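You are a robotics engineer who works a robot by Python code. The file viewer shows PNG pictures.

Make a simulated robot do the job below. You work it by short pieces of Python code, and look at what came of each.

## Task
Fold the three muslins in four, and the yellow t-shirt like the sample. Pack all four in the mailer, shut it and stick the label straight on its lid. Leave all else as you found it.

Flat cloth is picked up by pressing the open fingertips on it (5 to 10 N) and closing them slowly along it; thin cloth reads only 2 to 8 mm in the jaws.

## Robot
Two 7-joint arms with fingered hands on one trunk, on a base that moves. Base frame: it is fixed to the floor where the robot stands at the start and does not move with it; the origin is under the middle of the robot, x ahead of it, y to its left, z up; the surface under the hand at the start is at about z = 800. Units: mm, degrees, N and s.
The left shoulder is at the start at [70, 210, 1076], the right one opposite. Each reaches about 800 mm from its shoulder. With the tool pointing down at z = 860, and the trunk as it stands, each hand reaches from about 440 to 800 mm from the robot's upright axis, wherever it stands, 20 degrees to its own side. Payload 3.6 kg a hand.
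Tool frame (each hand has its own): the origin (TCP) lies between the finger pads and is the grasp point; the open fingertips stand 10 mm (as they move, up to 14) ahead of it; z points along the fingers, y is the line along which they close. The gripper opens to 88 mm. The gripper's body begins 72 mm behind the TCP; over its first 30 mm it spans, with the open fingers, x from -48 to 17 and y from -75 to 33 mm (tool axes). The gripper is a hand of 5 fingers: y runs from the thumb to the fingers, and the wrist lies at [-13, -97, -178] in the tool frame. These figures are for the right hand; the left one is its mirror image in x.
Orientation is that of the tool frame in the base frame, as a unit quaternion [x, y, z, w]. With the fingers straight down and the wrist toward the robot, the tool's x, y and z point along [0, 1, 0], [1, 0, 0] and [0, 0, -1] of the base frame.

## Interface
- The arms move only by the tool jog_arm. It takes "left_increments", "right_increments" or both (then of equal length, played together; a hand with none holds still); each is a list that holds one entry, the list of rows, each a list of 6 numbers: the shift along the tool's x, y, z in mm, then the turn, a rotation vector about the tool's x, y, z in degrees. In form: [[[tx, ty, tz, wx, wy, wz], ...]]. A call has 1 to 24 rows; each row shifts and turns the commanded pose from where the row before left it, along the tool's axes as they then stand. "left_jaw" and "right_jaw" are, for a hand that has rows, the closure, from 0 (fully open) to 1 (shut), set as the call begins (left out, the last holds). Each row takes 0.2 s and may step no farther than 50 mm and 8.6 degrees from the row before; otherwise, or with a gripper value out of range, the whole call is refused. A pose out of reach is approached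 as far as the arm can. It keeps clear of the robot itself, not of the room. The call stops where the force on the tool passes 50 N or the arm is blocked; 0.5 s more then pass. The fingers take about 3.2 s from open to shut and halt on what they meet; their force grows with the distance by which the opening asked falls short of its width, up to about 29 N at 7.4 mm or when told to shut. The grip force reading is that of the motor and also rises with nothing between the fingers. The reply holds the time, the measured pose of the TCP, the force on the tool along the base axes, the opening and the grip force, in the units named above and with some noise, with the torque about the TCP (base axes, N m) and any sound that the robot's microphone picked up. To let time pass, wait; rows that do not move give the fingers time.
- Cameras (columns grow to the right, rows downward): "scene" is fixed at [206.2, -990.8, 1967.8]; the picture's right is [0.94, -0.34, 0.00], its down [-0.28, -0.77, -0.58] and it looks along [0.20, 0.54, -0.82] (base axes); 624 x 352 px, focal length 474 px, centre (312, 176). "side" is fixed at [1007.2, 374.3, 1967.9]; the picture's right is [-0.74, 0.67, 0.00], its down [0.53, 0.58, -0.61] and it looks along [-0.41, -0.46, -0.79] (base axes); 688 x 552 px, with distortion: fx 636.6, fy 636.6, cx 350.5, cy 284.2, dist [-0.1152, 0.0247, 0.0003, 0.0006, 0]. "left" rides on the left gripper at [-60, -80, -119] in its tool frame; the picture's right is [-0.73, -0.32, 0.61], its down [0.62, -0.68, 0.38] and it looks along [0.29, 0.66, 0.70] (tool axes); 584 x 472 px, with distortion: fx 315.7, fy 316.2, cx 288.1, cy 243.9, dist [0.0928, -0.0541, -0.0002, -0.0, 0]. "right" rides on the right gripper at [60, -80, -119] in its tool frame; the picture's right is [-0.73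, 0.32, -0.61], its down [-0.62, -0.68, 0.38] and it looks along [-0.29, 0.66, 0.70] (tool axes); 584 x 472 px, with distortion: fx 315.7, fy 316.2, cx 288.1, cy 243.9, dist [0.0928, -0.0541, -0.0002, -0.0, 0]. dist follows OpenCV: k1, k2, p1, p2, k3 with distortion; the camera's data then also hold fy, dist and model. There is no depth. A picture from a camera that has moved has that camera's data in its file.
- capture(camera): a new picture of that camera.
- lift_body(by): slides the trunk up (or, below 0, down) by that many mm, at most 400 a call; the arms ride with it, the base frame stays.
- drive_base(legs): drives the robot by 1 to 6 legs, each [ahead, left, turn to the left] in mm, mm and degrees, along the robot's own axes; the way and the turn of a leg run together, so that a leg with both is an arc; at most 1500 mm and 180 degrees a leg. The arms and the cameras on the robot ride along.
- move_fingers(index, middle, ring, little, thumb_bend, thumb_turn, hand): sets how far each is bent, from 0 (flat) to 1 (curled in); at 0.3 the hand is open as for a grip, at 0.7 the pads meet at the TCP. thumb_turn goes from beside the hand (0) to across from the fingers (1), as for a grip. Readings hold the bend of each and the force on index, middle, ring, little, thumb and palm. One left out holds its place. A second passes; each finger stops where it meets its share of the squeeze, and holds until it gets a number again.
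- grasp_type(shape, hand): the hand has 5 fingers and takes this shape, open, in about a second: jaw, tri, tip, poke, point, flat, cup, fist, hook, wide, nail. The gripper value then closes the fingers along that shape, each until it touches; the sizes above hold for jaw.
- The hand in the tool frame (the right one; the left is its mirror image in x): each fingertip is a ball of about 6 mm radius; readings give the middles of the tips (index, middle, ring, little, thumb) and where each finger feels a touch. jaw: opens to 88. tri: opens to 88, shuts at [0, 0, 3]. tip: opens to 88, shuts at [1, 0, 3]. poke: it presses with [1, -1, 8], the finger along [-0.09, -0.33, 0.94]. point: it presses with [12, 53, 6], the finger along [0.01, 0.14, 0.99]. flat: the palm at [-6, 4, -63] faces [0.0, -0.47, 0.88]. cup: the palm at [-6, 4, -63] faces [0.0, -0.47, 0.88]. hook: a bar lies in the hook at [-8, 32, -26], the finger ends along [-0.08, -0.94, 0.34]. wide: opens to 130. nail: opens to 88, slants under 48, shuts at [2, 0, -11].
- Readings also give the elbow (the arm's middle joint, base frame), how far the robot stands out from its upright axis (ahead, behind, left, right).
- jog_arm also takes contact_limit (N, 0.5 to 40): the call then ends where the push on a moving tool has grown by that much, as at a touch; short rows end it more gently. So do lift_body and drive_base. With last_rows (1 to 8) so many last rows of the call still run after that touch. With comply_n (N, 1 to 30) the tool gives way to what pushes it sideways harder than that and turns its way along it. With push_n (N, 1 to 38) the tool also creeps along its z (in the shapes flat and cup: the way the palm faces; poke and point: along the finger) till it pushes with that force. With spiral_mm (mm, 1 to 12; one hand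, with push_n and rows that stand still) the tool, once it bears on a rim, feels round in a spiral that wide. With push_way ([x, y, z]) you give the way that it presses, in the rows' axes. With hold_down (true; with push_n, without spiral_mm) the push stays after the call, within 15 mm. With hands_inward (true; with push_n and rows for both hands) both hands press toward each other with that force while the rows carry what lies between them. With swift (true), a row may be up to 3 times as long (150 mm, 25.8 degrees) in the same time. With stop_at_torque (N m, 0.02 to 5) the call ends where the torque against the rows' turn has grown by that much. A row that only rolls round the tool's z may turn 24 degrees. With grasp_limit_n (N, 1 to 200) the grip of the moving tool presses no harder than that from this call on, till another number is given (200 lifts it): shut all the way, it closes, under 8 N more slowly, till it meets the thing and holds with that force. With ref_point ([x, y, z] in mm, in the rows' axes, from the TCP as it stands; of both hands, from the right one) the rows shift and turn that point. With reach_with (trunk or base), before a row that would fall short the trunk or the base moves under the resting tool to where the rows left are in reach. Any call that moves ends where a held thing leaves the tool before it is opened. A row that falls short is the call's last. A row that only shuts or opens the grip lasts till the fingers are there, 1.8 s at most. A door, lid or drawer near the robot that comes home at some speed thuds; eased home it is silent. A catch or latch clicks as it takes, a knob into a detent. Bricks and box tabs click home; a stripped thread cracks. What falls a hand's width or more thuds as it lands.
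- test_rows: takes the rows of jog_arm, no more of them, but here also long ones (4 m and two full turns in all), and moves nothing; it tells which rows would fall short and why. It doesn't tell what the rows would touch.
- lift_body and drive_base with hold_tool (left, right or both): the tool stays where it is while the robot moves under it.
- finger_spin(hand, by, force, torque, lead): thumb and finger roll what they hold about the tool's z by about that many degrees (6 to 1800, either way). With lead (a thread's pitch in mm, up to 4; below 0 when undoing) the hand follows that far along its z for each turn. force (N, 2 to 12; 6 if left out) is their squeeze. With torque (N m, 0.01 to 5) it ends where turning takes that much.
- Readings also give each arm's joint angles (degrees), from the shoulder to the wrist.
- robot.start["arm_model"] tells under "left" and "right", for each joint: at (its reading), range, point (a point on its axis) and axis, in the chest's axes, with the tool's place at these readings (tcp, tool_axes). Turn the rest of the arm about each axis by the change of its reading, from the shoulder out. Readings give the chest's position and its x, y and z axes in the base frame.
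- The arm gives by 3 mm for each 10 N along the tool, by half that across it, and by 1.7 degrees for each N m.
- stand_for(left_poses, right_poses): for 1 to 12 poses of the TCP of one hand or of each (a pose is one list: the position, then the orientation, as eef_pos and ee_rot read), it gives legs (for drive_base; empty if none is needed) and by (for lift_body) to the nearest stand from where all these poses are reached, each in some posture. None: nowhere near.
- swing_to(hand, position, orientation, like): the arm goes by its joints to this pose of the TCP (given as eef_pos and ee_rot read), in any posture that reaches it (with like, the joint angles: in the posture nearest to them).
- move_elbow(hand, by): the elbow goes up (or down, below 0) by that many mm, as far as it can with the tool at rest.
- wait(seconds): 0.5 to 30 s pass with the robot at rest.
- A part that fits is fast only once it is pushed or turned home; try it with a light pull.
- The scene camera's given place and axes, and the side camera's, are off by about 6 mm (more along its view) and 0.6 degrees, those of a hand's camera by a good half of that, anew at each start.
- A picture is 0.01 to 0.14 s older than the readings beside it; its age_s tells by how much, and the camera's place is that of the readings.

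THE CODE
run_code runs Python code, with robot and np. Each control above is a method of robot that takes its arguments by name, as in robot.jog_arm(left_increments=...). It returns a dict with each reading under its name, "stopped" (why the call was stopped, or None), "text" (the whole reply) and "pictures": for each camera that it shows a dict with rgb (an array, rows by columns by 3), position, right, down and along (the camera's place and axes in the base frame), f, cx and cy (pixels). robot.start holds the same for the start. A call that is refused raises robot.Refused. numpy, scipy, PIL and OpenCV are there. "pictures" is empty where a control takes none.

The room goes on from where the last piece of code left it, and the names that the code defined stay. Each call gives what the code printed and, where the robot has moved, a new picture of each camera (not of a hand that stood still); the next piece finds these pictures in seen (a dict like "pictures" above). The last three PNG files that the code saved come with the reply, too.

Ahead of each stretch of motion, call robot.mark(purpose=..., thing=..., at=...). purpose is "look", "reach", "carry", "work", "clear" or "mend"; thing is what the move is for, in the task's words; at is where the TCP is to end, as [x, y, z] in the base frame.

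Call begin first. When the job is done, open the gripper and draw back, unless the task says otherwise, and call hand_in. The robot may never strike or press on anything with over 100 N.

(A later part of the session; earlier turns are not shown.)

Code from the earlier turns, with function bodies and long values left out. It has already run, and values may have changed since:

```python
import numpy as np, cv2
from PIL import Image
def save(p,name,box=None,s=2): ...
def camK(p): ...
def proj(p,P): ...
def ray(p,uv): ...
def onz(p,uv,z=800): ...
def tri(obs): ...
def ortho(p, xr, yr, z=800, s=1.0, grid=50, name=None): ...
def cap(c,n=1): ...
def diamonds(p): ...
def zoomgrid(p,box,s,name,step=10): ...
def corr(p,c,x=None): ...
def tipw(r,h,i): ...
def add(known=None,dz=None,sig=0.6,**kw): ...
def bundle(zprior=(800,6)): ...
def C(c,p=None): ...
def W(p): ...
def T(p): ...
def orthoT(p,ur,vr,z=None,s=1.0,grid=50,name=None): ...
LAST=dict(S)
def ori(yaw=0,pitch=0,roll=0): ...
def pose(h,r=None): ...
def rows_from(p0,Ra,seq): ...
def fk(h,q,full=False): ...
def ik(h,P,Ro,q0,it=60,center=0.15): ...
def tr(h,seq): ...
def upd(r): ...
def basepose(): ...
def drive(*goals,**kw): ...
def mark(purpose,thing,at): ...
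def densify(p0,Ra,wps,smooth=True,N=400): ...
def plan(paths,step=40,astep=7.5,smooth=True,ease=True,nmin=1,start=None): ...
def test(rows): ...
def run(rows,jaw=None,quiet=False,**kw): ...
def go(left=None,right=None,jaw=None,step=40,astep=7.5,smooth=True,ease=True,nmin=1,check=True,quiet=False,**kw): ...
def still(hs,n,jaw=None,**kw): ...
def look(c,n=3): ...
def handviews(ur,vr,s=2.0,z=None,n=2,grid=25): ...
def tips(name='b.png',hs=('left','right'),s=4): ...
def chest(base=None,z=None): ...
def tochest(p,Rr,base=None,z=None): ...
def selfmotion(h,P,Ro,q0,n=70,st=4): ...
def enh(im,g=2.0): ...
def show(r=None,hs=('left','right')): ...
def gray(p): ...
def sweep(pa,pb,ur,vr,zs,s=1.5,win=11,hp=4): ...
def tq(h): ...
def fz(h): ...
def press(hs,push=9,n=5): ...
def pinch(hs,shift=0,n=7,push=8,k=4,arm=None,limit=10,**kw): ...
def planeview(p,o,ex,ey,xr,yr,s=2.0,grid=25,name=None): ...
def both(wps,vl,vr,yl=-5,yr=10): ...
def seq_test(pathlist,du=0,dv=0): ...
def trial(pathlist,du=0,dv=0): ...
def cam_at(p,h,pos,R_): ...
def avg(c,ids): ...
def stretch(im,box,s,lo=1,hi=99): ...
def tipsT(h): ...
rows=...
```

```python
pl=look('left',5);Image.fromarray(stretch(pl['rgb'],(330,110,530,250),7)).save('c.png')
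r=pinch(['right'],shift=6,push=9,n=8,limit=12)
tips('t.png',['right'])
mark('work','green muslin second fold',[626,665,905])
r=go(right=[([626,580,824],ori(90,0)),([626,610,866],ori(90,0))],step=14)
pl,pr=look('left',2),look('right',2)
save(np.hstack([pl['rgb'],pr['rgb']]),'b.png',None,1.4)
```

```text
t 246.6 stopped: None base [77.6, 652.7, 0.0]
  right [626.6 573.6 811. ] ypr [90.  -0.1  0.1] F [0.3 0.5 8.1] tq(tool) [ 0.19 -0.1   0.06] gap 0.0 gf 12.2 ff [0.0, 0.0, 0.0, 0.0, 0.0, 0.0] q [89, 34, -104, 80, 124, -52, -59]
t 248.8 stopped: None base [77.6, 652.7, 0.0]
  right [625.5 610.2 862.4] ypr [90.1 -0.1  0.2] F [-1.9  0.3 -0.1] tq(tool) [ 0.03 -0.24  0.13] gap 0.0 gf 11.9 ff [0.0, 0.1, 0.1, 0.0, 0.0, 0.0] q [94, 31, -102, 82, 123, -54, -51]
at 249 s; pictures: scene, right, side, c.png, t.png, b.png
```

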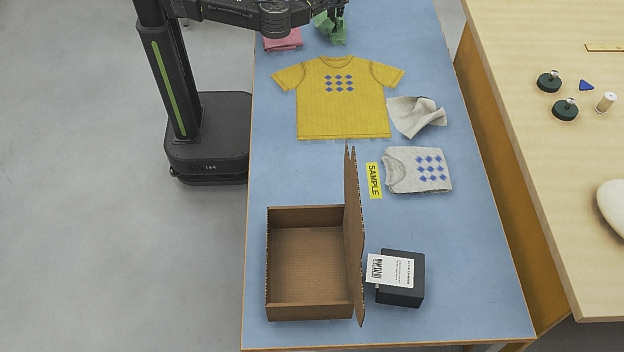

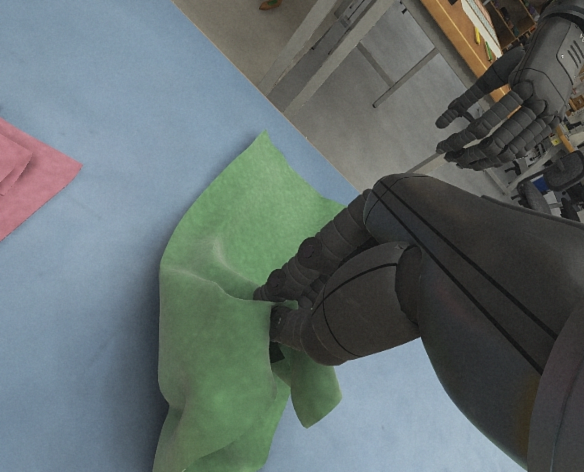

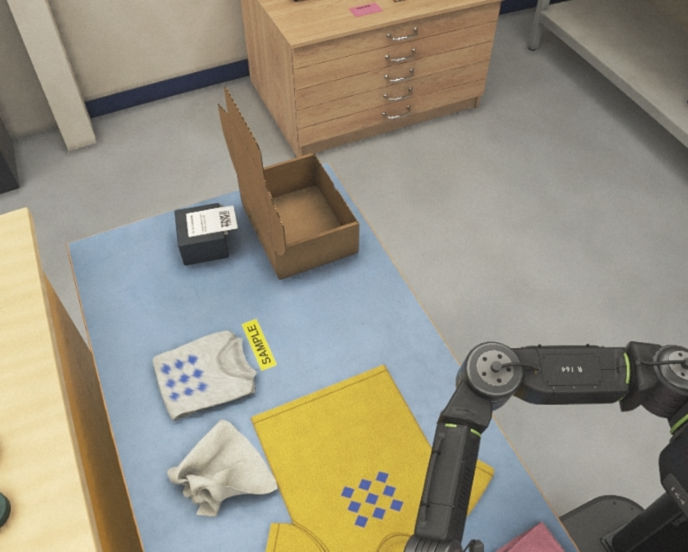

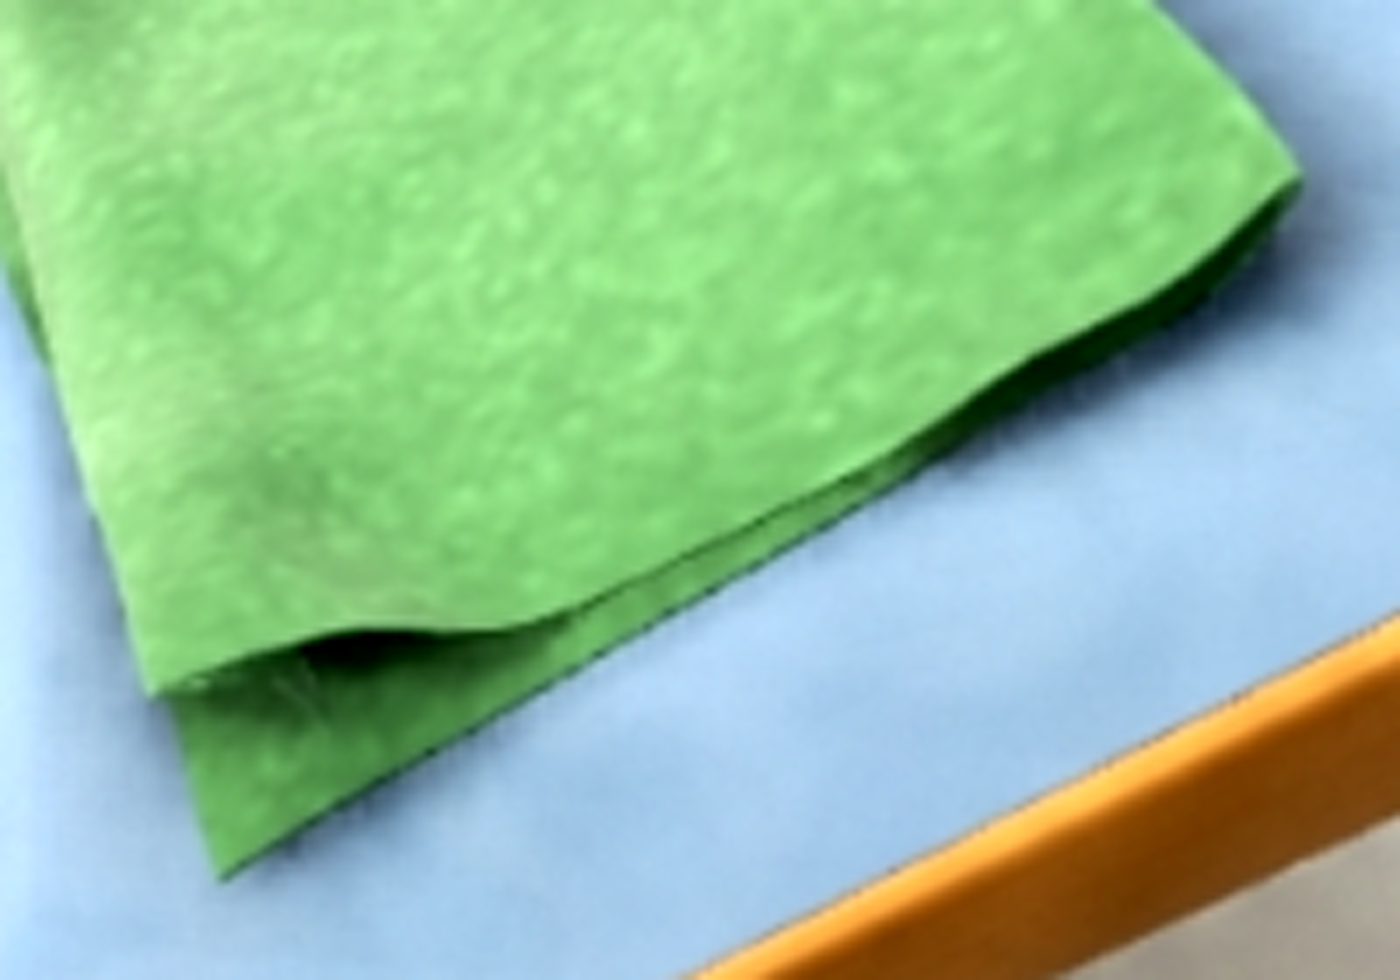

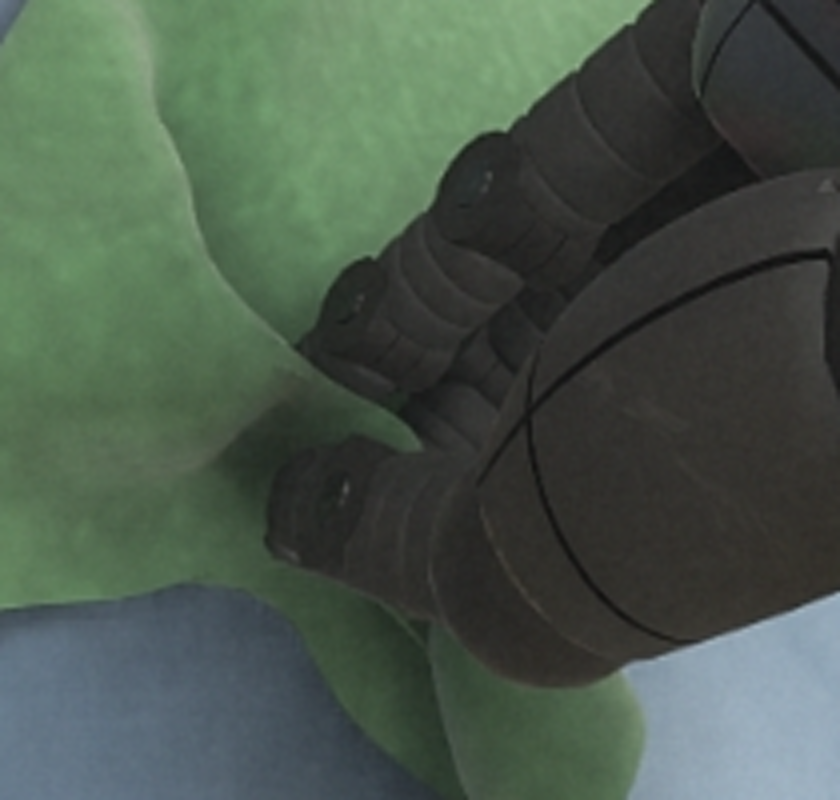

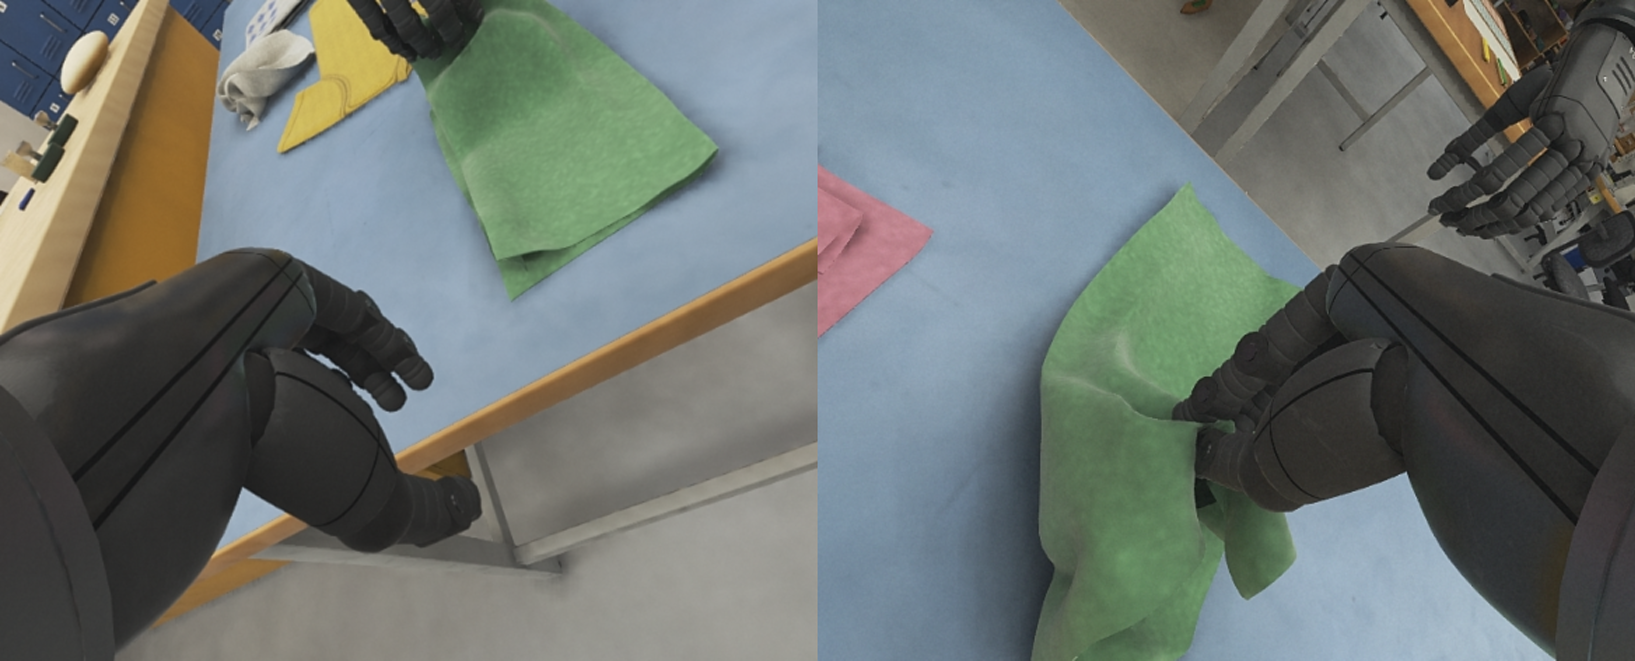

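```python
pl,pr=handviews((520,720),(500,830),s=2.2)
mark('mend','green muslin tucked edge',[630,770,812])
rows=plan({'left':[([650,800,860],ori(-88,0)),([632,770,835],ori(-90,0))],'right':[([626,595,856],ori(90,0)),([624,580,850],ori(90,0))]},step=30)
if test(rows):
    r=run(rows,jaw={'left':0.72})
    pl,pr=look('left',2),look('right',2)
    save(np.hstack([pl['rgb'],pr['rgb']]),'b.png',None,1.4)
    orthoT(pl,(520,720),(640,830),s=4,grid=25,name='c.png')
```

```text
t 250.9 stopped: None base [77.6, 652.7, 0.0]
  left [631.6 769.3 835.1] ypr [-89.8  -0.1  -0.1] F [-0.2 -0.5  0.5] tq(tool) [0.09 0.   0.01] gap 25.2 gf 0.1 ff [0.1, 0.0, 0.0, 0.0, 0.0, 0.1] q [83, 39, -89, 81, 115, -62, -57]
  right [623.9 580.4 850. ] ypr [90.1 -0.1  0.2] F [-1.2  0.8  0.4] tq(tool) [ 0.14 -0.15  0.05] gap 0.0 gf 12.0 ff [0.0, 0.1, 0.0, 0.0, 0.1, 0.1] q [94, 35, -104, 83, 125, -54, -55]
at 251 s; pictures: scene, right, left, side, a.png, b.png, c.png
```

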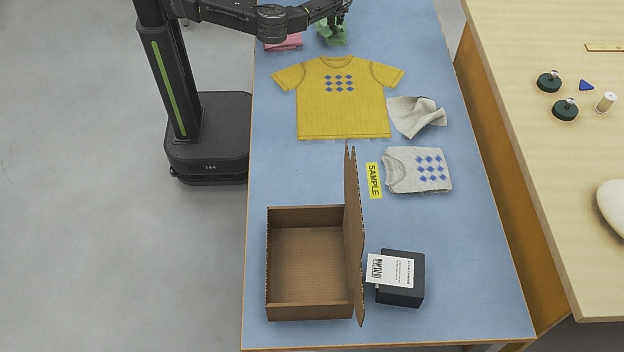

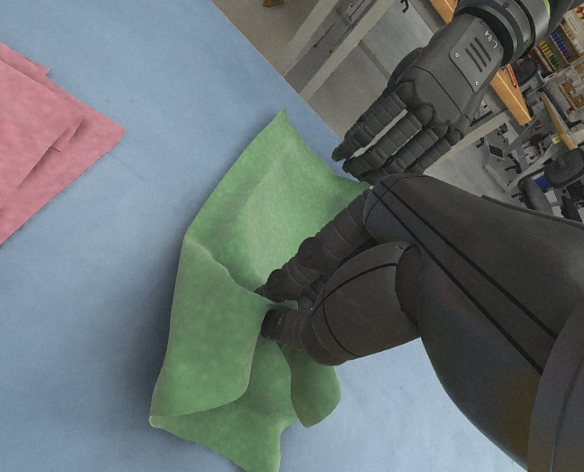

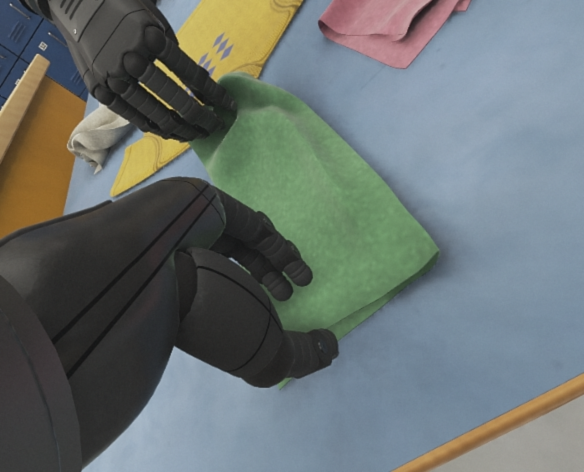

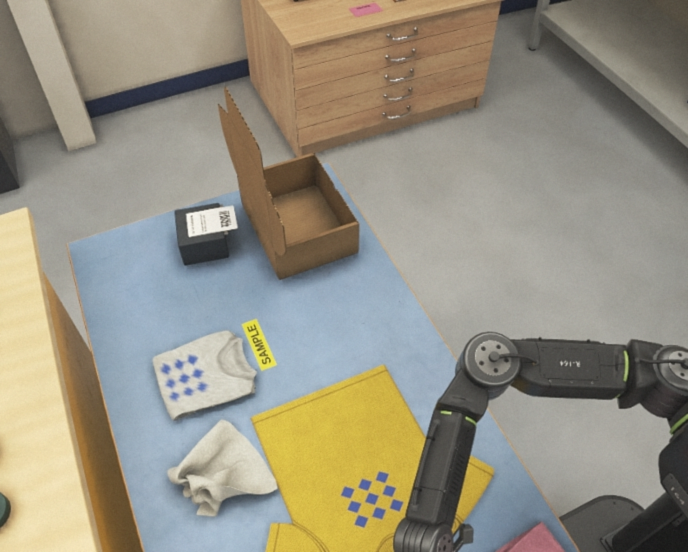

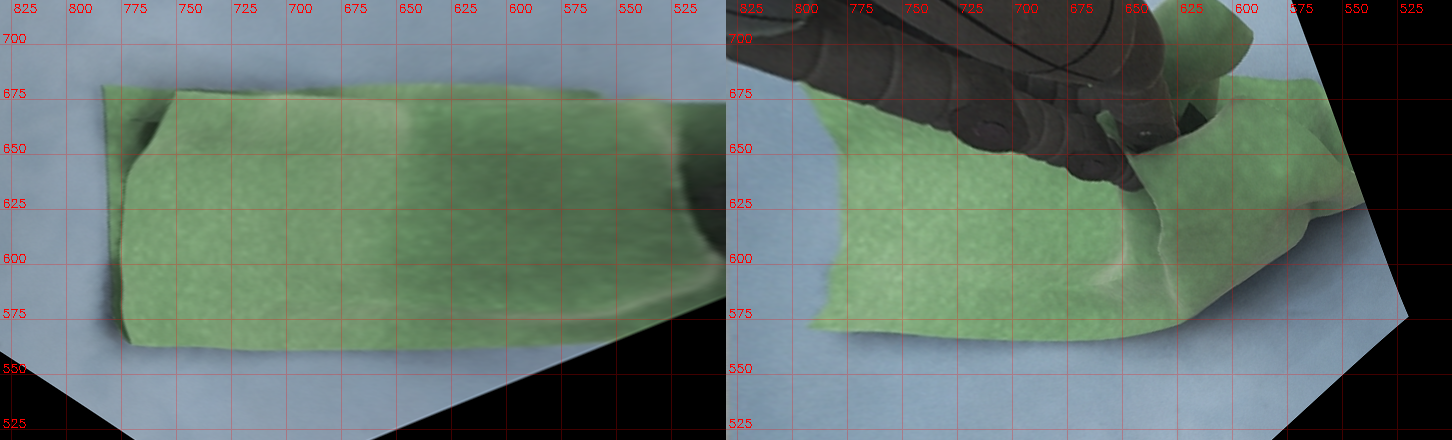

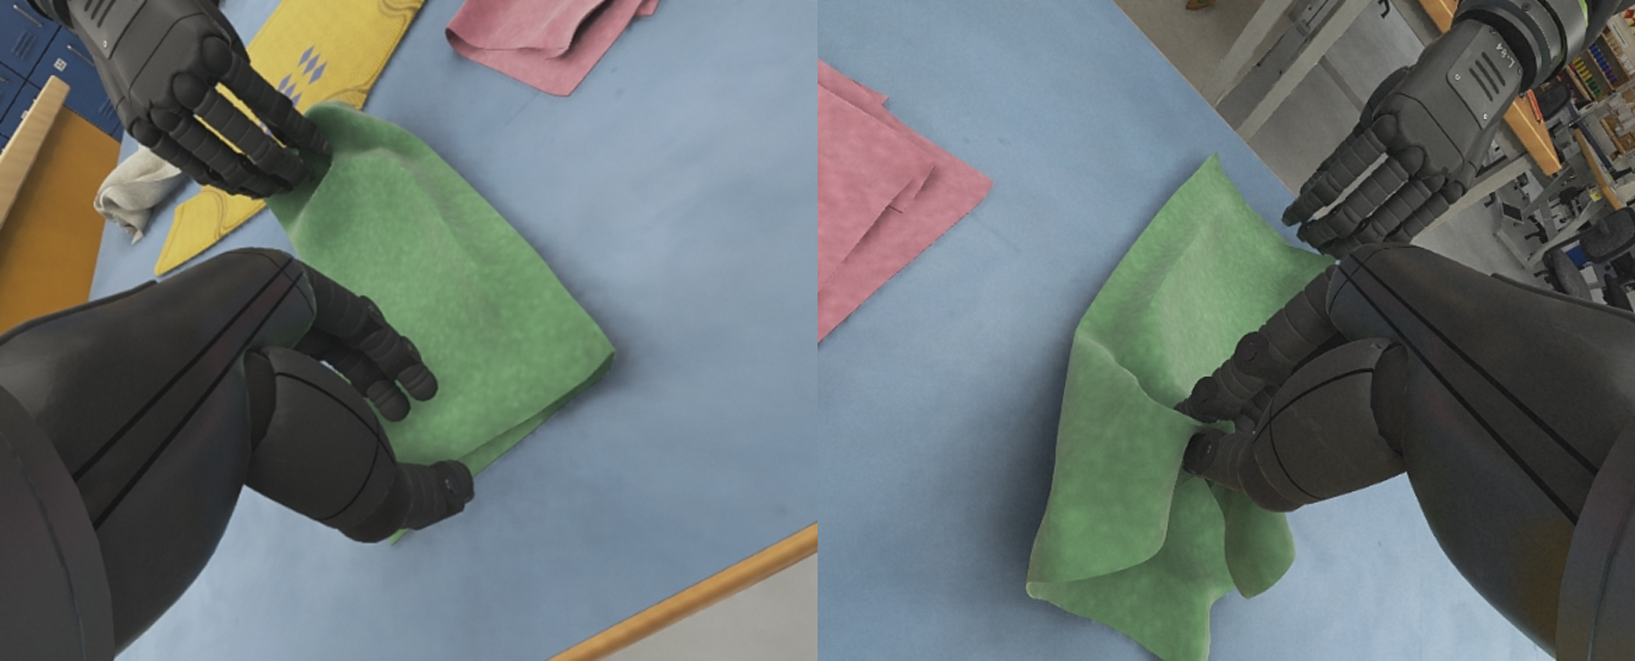

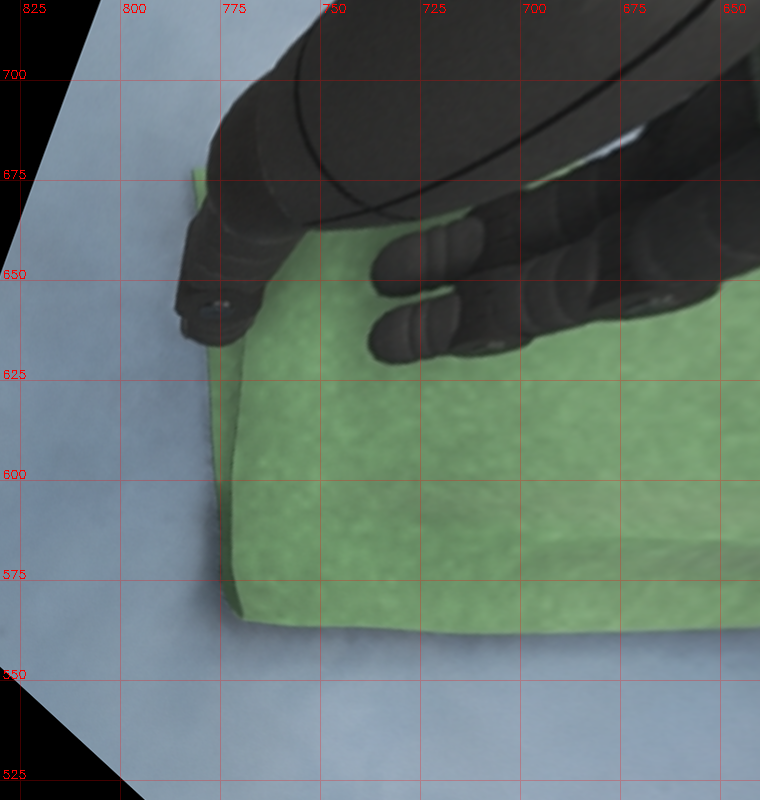

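```python
r=go(left=[([628,746,816.5],ori(-90,0))],step=14,quiet=True)
a=press(['left'],push=9,n=5)
r=pinch(['left'],shift=6,push=8,n=8,limit=12,arm=a)
tips('t.png',['left'])
r=go(left=[([628,748,830],ori(-90,0)),([615,762,880],ori(-90,0))],right=[([623,581,855],ori(90,0)),([615,582,880],ori(90,0))],step=14)
pl,pr=look('left',2),look('right',2)
save(np.hstack([pl['rgb'],pr['rgb']]),'b.png',None,1.4)
p=look('scene',3);save(p,'s.png',(260,0,400,70),8)
```

```text
t 253.7 stopped: None base [77.6, 652.8, 0.0]
  left [627.7 745.9 810.5] ypr [-90.3  -0.2  -0.1] F [-1.   0.8  9.1] tq(tool) [ 0.09  0.   -0.01] gap 26.2 gf 0.1 ff [0.0, 0.0, 0.0, 0.0, 0.1, 0.0] q [80, 36, -90, 80, 113, -60, -56]
left push 8.7 arm toward fingers -6.2 half span 19.1
t 256.0 stopped: None base [77.6, 652.7, 0.0]
  left [627.7 739.8 809.5] ypr [-90.3   0.   -0.2] F [0.6 0.2 3.7] tq(tool) [-0.07  0.03 -0.01] gap 0.0 gf 11.6 ff [0.0, 0.0, 0.0, 0.1, 0.0, 0.0] q [80, 36, -90, 80, 113, -59, -56]
t 257.0 stopped: stopped in row 3 (left hand): the held thing left the tool; the commanded pose is now the measured one base [77.6, 652.7, 0.0]
  left [627.3 748.5 829.5] ypr [-89.8  -0.1   0.3] F [-0.7  0.1  0.1] tq(tool) [-0.    0.09 -0.01] gap 0.0 gf 11.7 ff [0.0, 0.1, 0.0, 0.0, 0.0, 0.0] q [82, 38, -88, 82, 113, -61, -54]
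  right [623.5 581.1 855.2] ypr [90.1 -0.1 -0.2] F [-1.9  1.1 -0.3] tq(tool) [ 0.13 -0.22  0.1 ] gap 0.0 gf 11.8 ff [0.0, 0.0, 0.0, 0.0, 0.0, 0.0] q [94, 35, -103, 84, 124, -54, -55]
  | stopped in row 3 (left hand): the held thing left the tool; the commanded pose is now the measured one
at 258 s; pictures: scene, right, left, side, t.png, b.png, s.png
```

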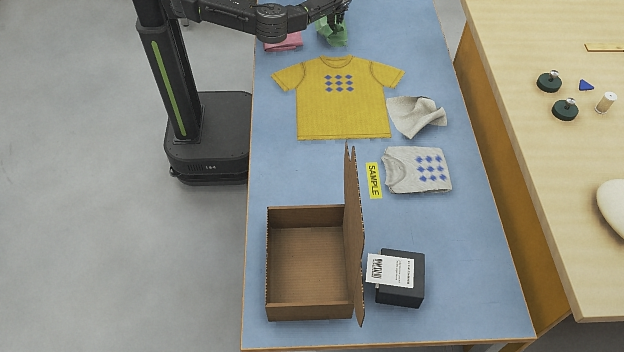

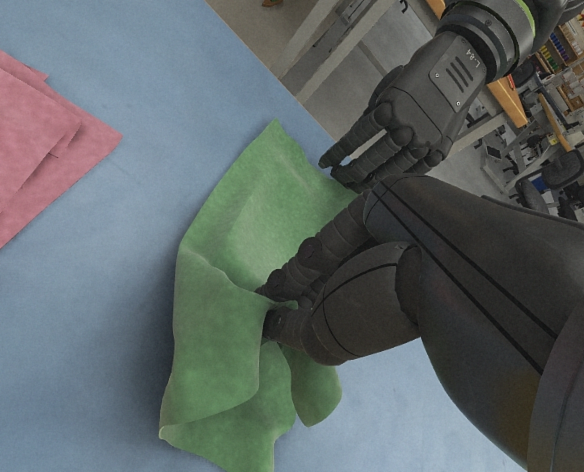

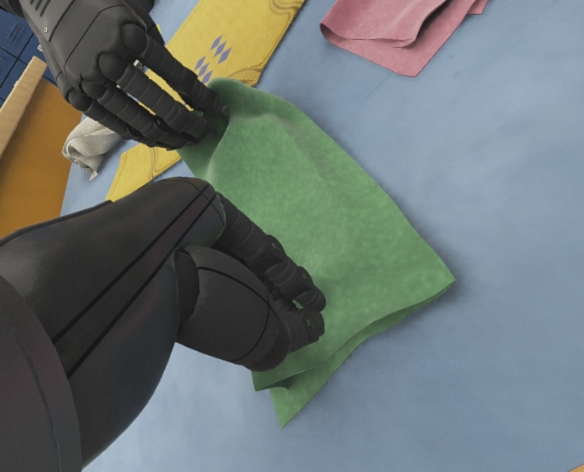

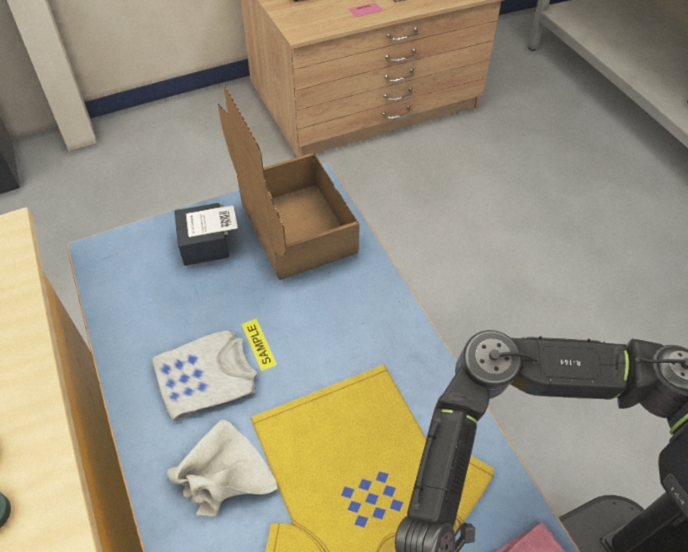

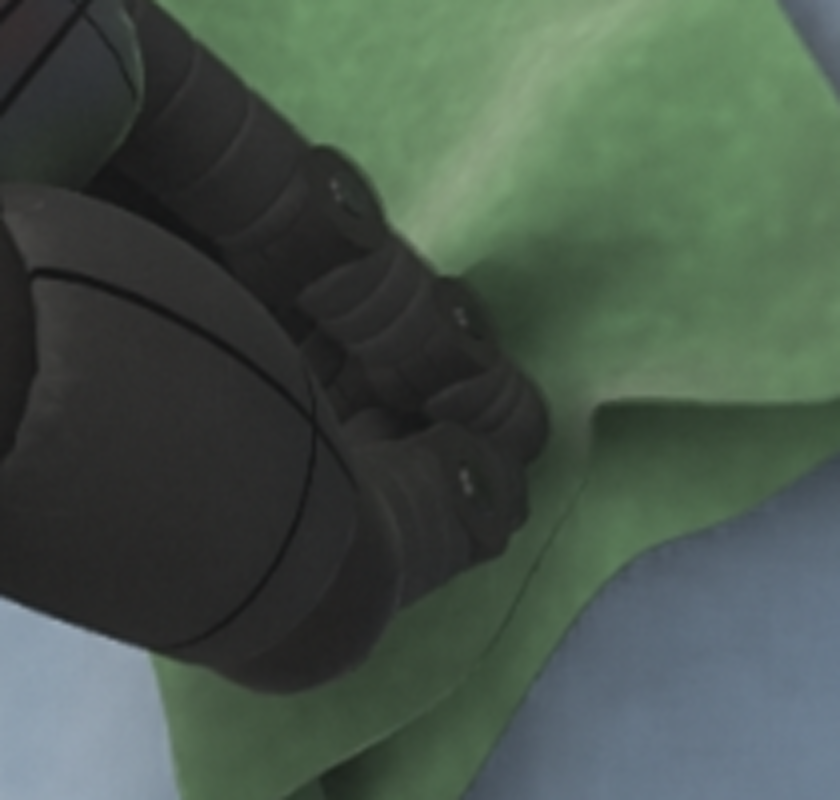

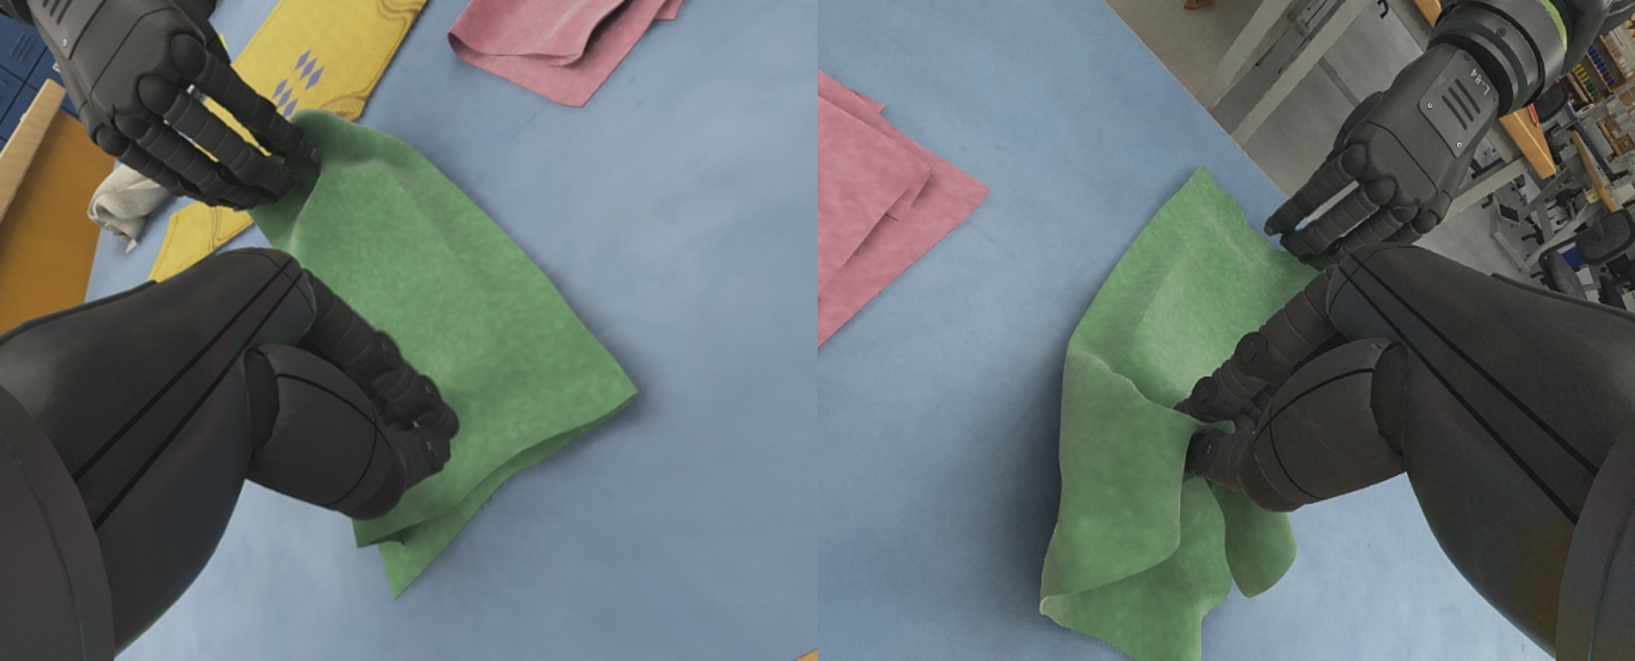

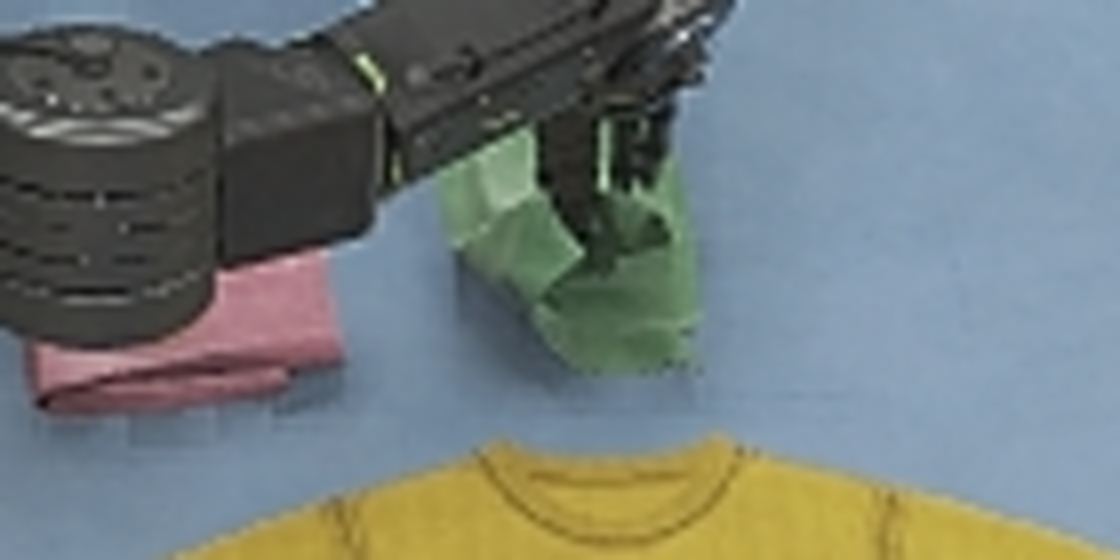

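```python
pl,pr=look('left',4),look('right',4)
a_=orthoT(pl,(540,720),(660,830),s=4,grid=25);b_=orthoT(pr,(540,720),(480,650),s=4,grid=25)
Image.fromarray(np.hstack([a_,b_])).save('a.png')
Image.fromarray(stretch(pl['rgb'],(220,300,400,450),7)).save('c.png')
orthoT(p,(520,740),(480,700),s=4,grid=25,name='s.png')
```

```text
at 258 s; pictures: a.png, c.png, s.png
```

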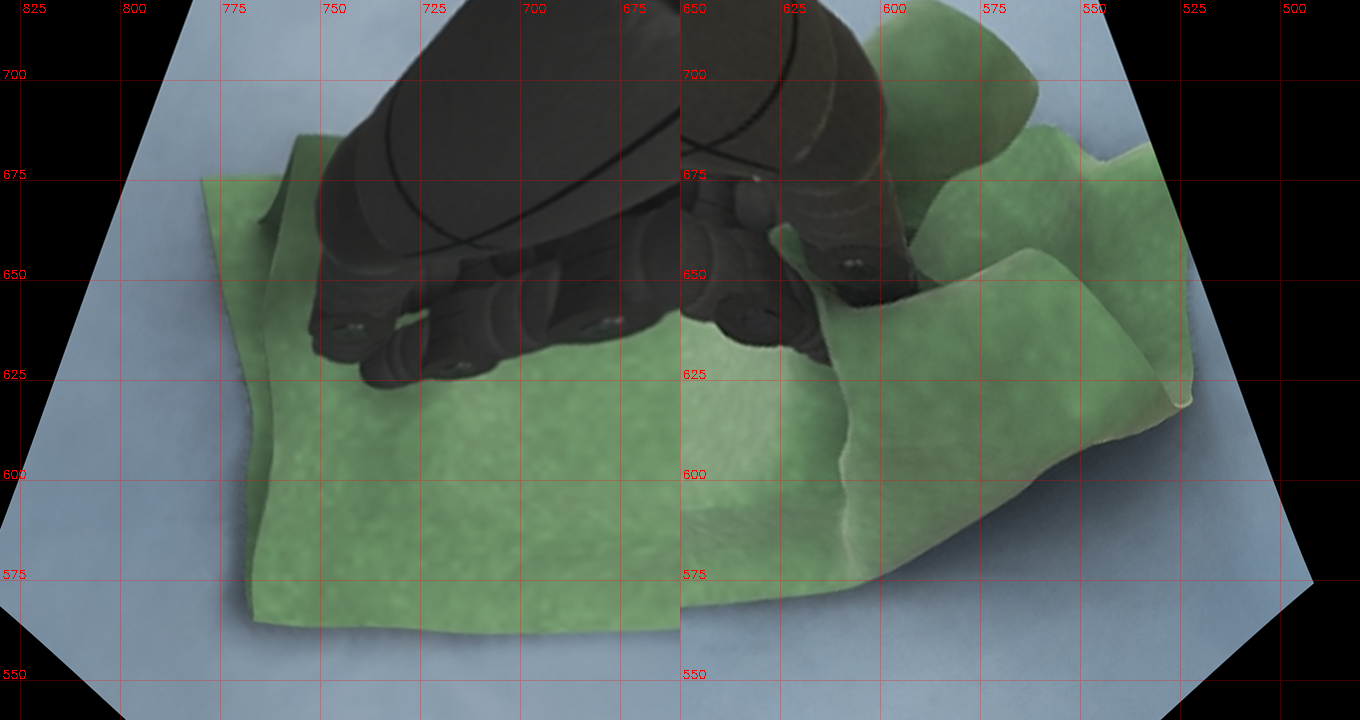

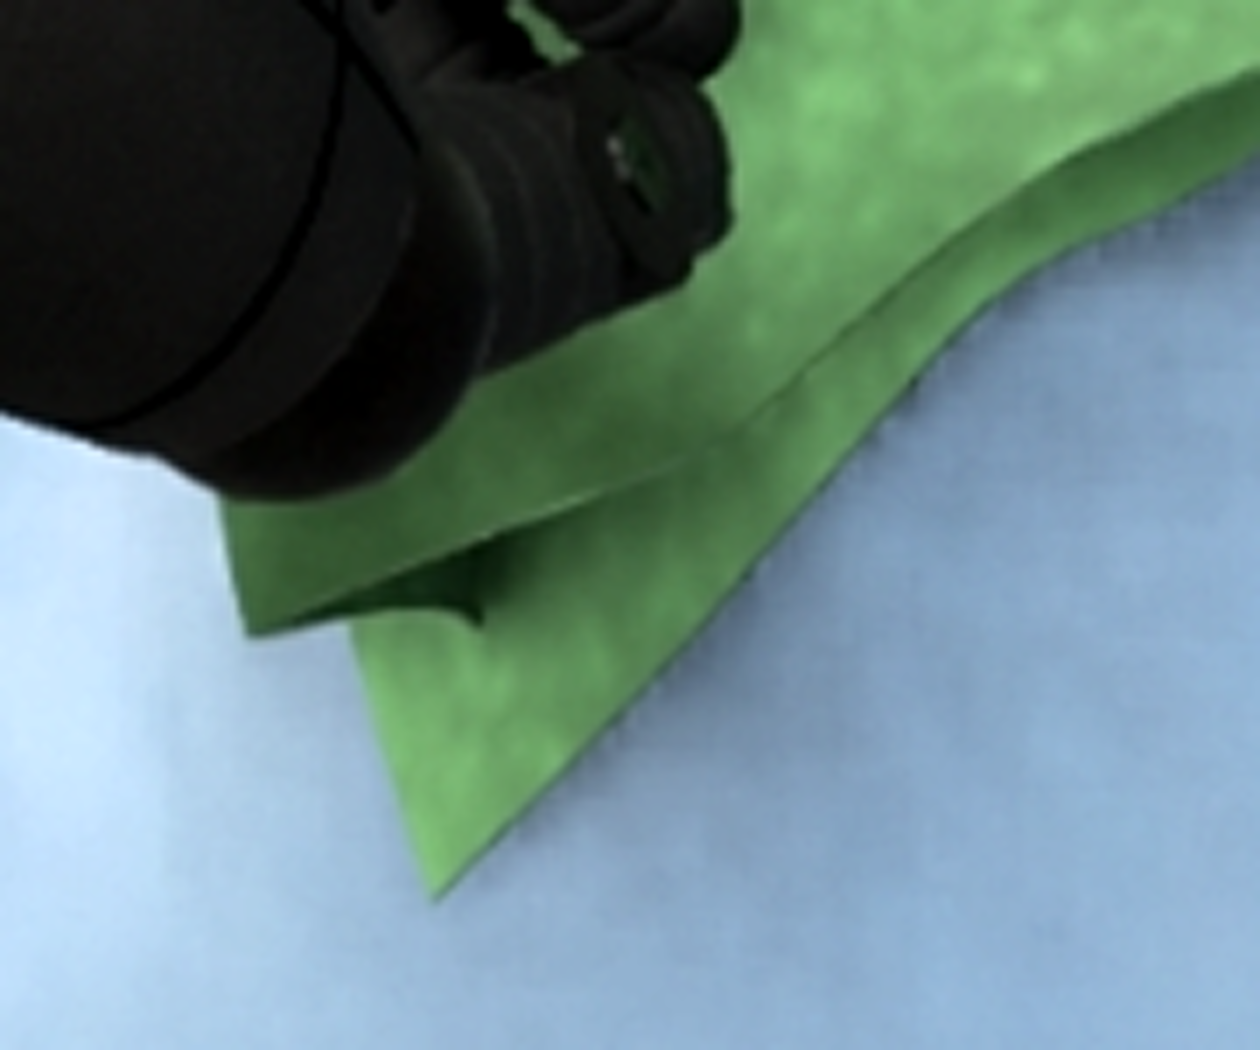

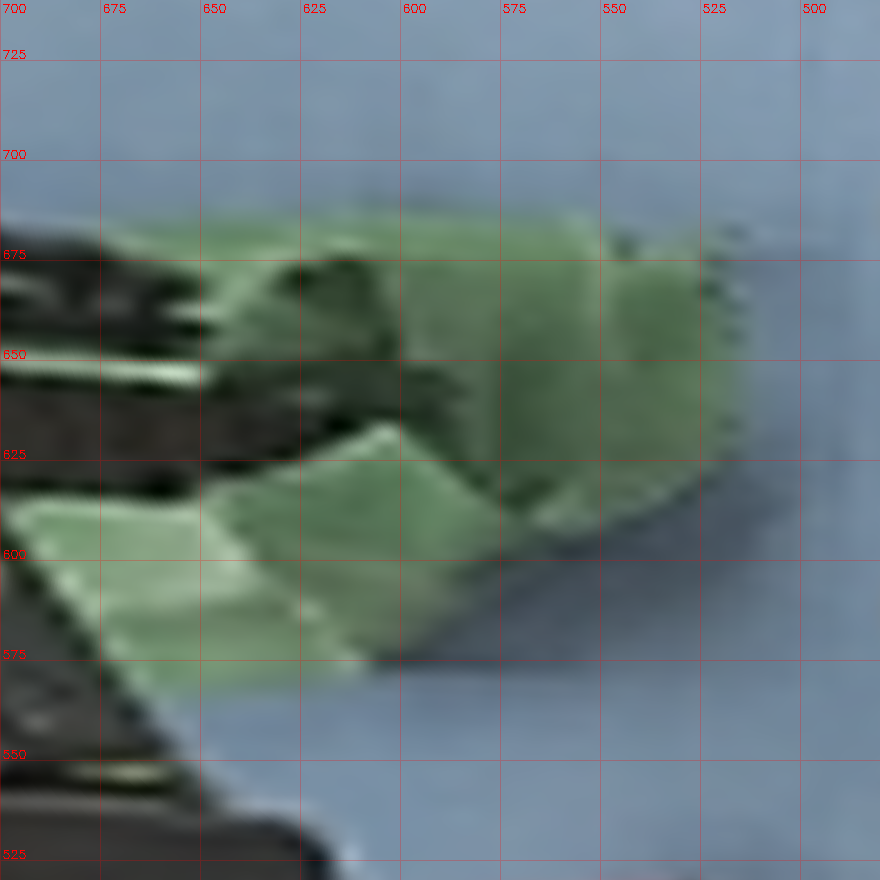

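```python
mark('mend','green muslin top layer',[620,540,820])
r=go(left=[([622,748,815],ori(-90,0))],step=12,quiet=True)
r=still(['left'],3,push_n=5,quiet=True)
r=go(right=[([598,562,850],ori(90,0)),([598,540,838],ori(90,-6))],step=12)
pl,pr=look('left',2),look('right',2)
save(np.hstack([pl['rgb'],pr['rgb']]),'b.png',None,1.4)
p=look('scene',3);save(p,'s.png',(260,0,400,70),8)
```

```text
t 262.1 stopped: None base [77.6, 652.7, 0.0]
  right [597.9 539.9 838.4] ypr [90.  -5.8  0.1] F [-1.5  1.   0.1] tq(tool) [ 0.13 -0.17  0.06] gap 0.0 gf 12.3 ff [0.0, 0.0, 0.1, 0.0, 0.1, 0.0] q [96, 41, -106, 91, 118, -55, -51]
at 263 s; pictures: scene, right, left, side, b.png, s.png
```

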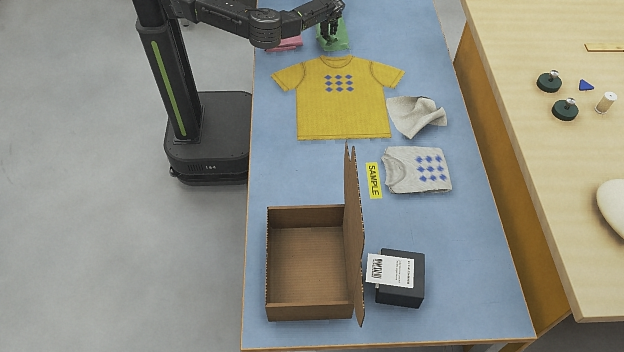

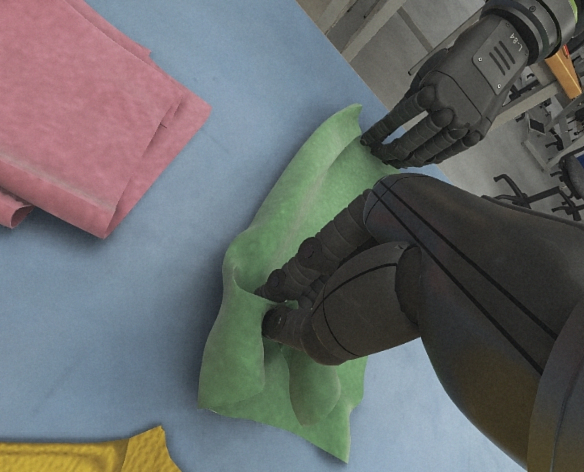

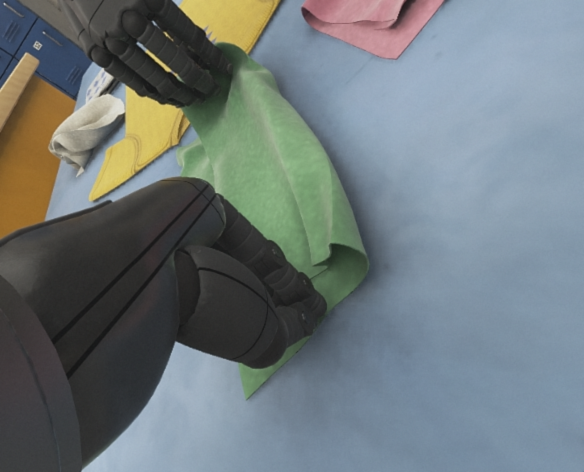

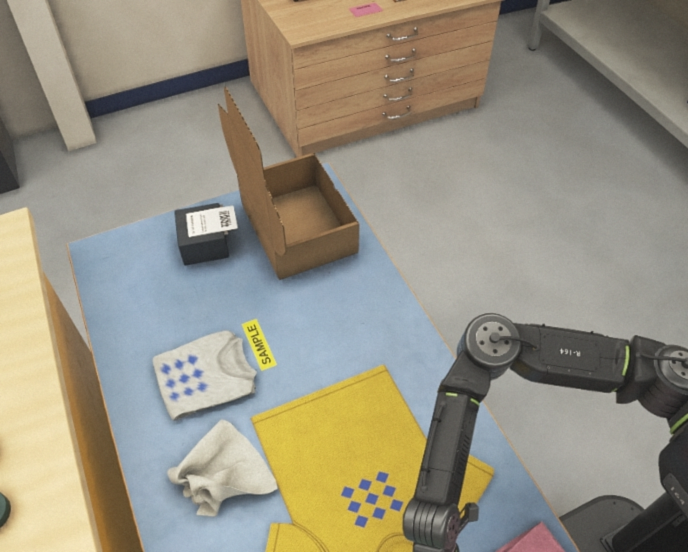

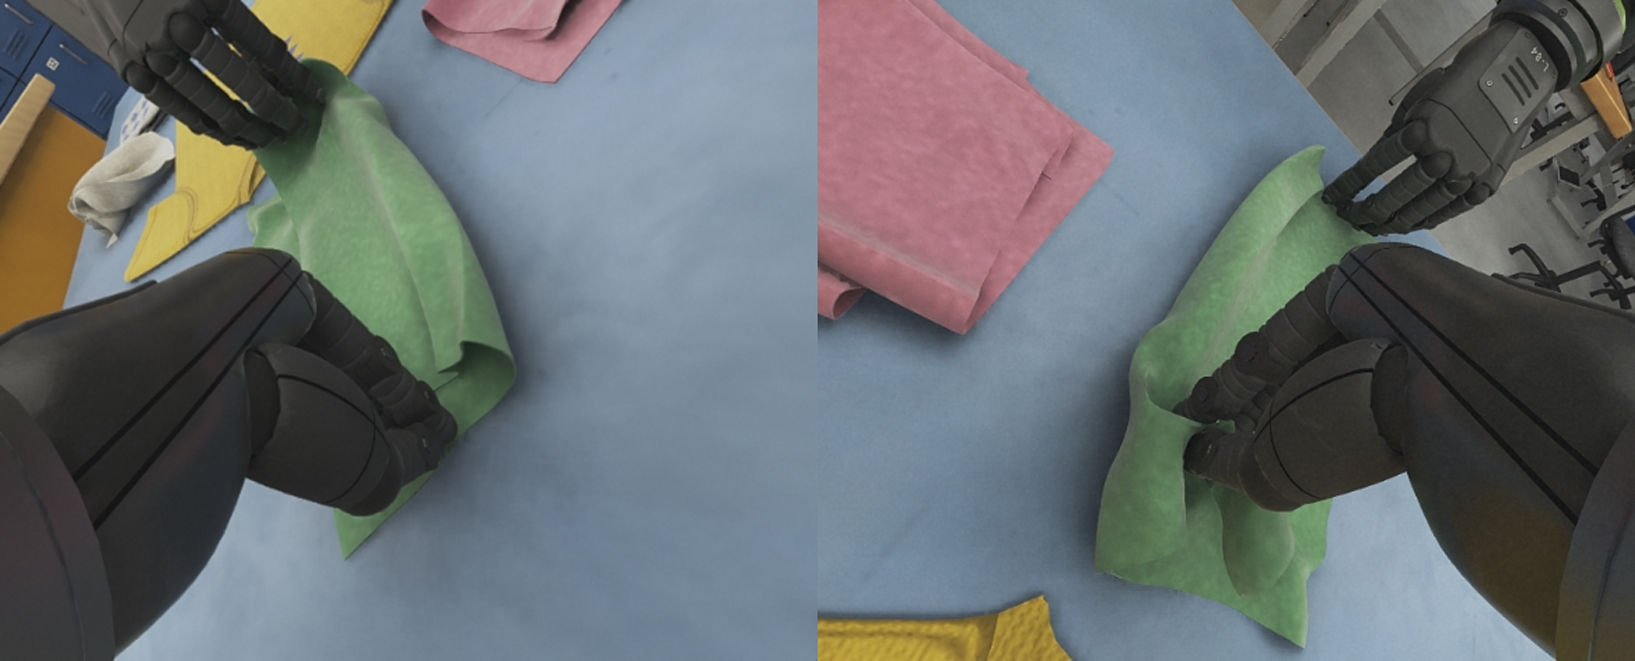

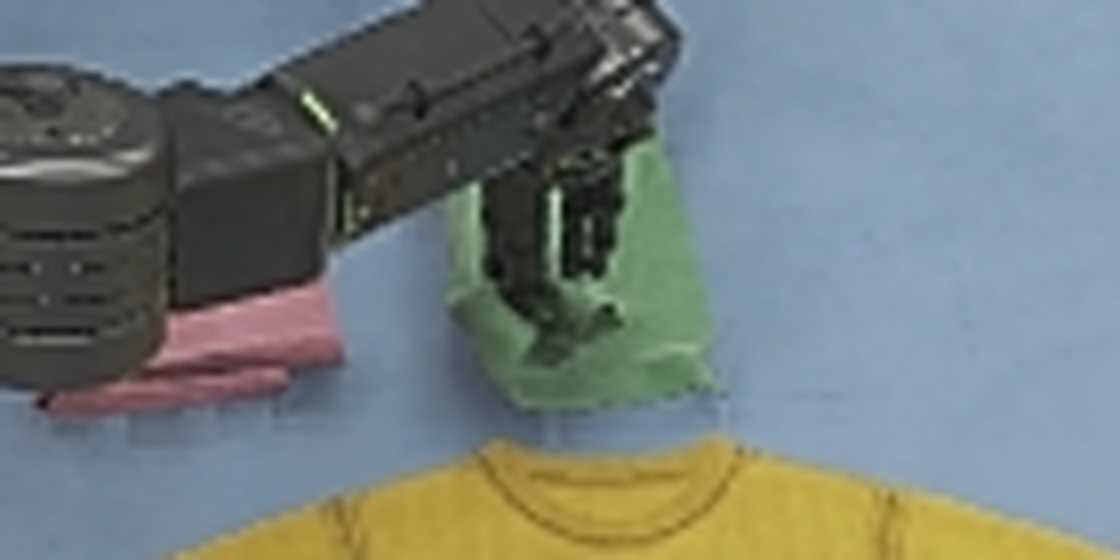

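```python
show()
a_=orthoT(pl,(540,720),(640,810),s=4,grid=25);b_=orthoT(pr,(540,720),(460,630),s=4,grid=25)
Image.fromarray(np.hstack([a_,b_])).save('a.png')
orthoT(p,(520,740),(460,800),s=4,grid=25,name='s.png')
```

```text
t 262.1 stopped: None base [77.6, 652.7, 0.0]
  left [621.9 748.2 809.7] ypr [-89.8  -0.1   0.2] F [-0.5 -0.6  1.6] tq(tool) [0.05 0.05 0.  ] gap 0.0 gf 12.0 ff [0.0, 0.0, 0.0, 0.0, 0.0, 0.0] q [79, 38, -89, 83, 112, -59, -55]
  right [597.9 539.9 838.4] ypr [90.  -5.8  0.1] F [-1.5  1.   0.1] tq(tool) [ 0.13 -0.17  0.06] gap 0.0 gf 12.3 ff [0.0, 0.0, 0.1, 0.0, 0.1, 0.0] q [96, 41, -106, 91, 118, -55, -51]
at 263 s; pictures: a.png, s.png
```

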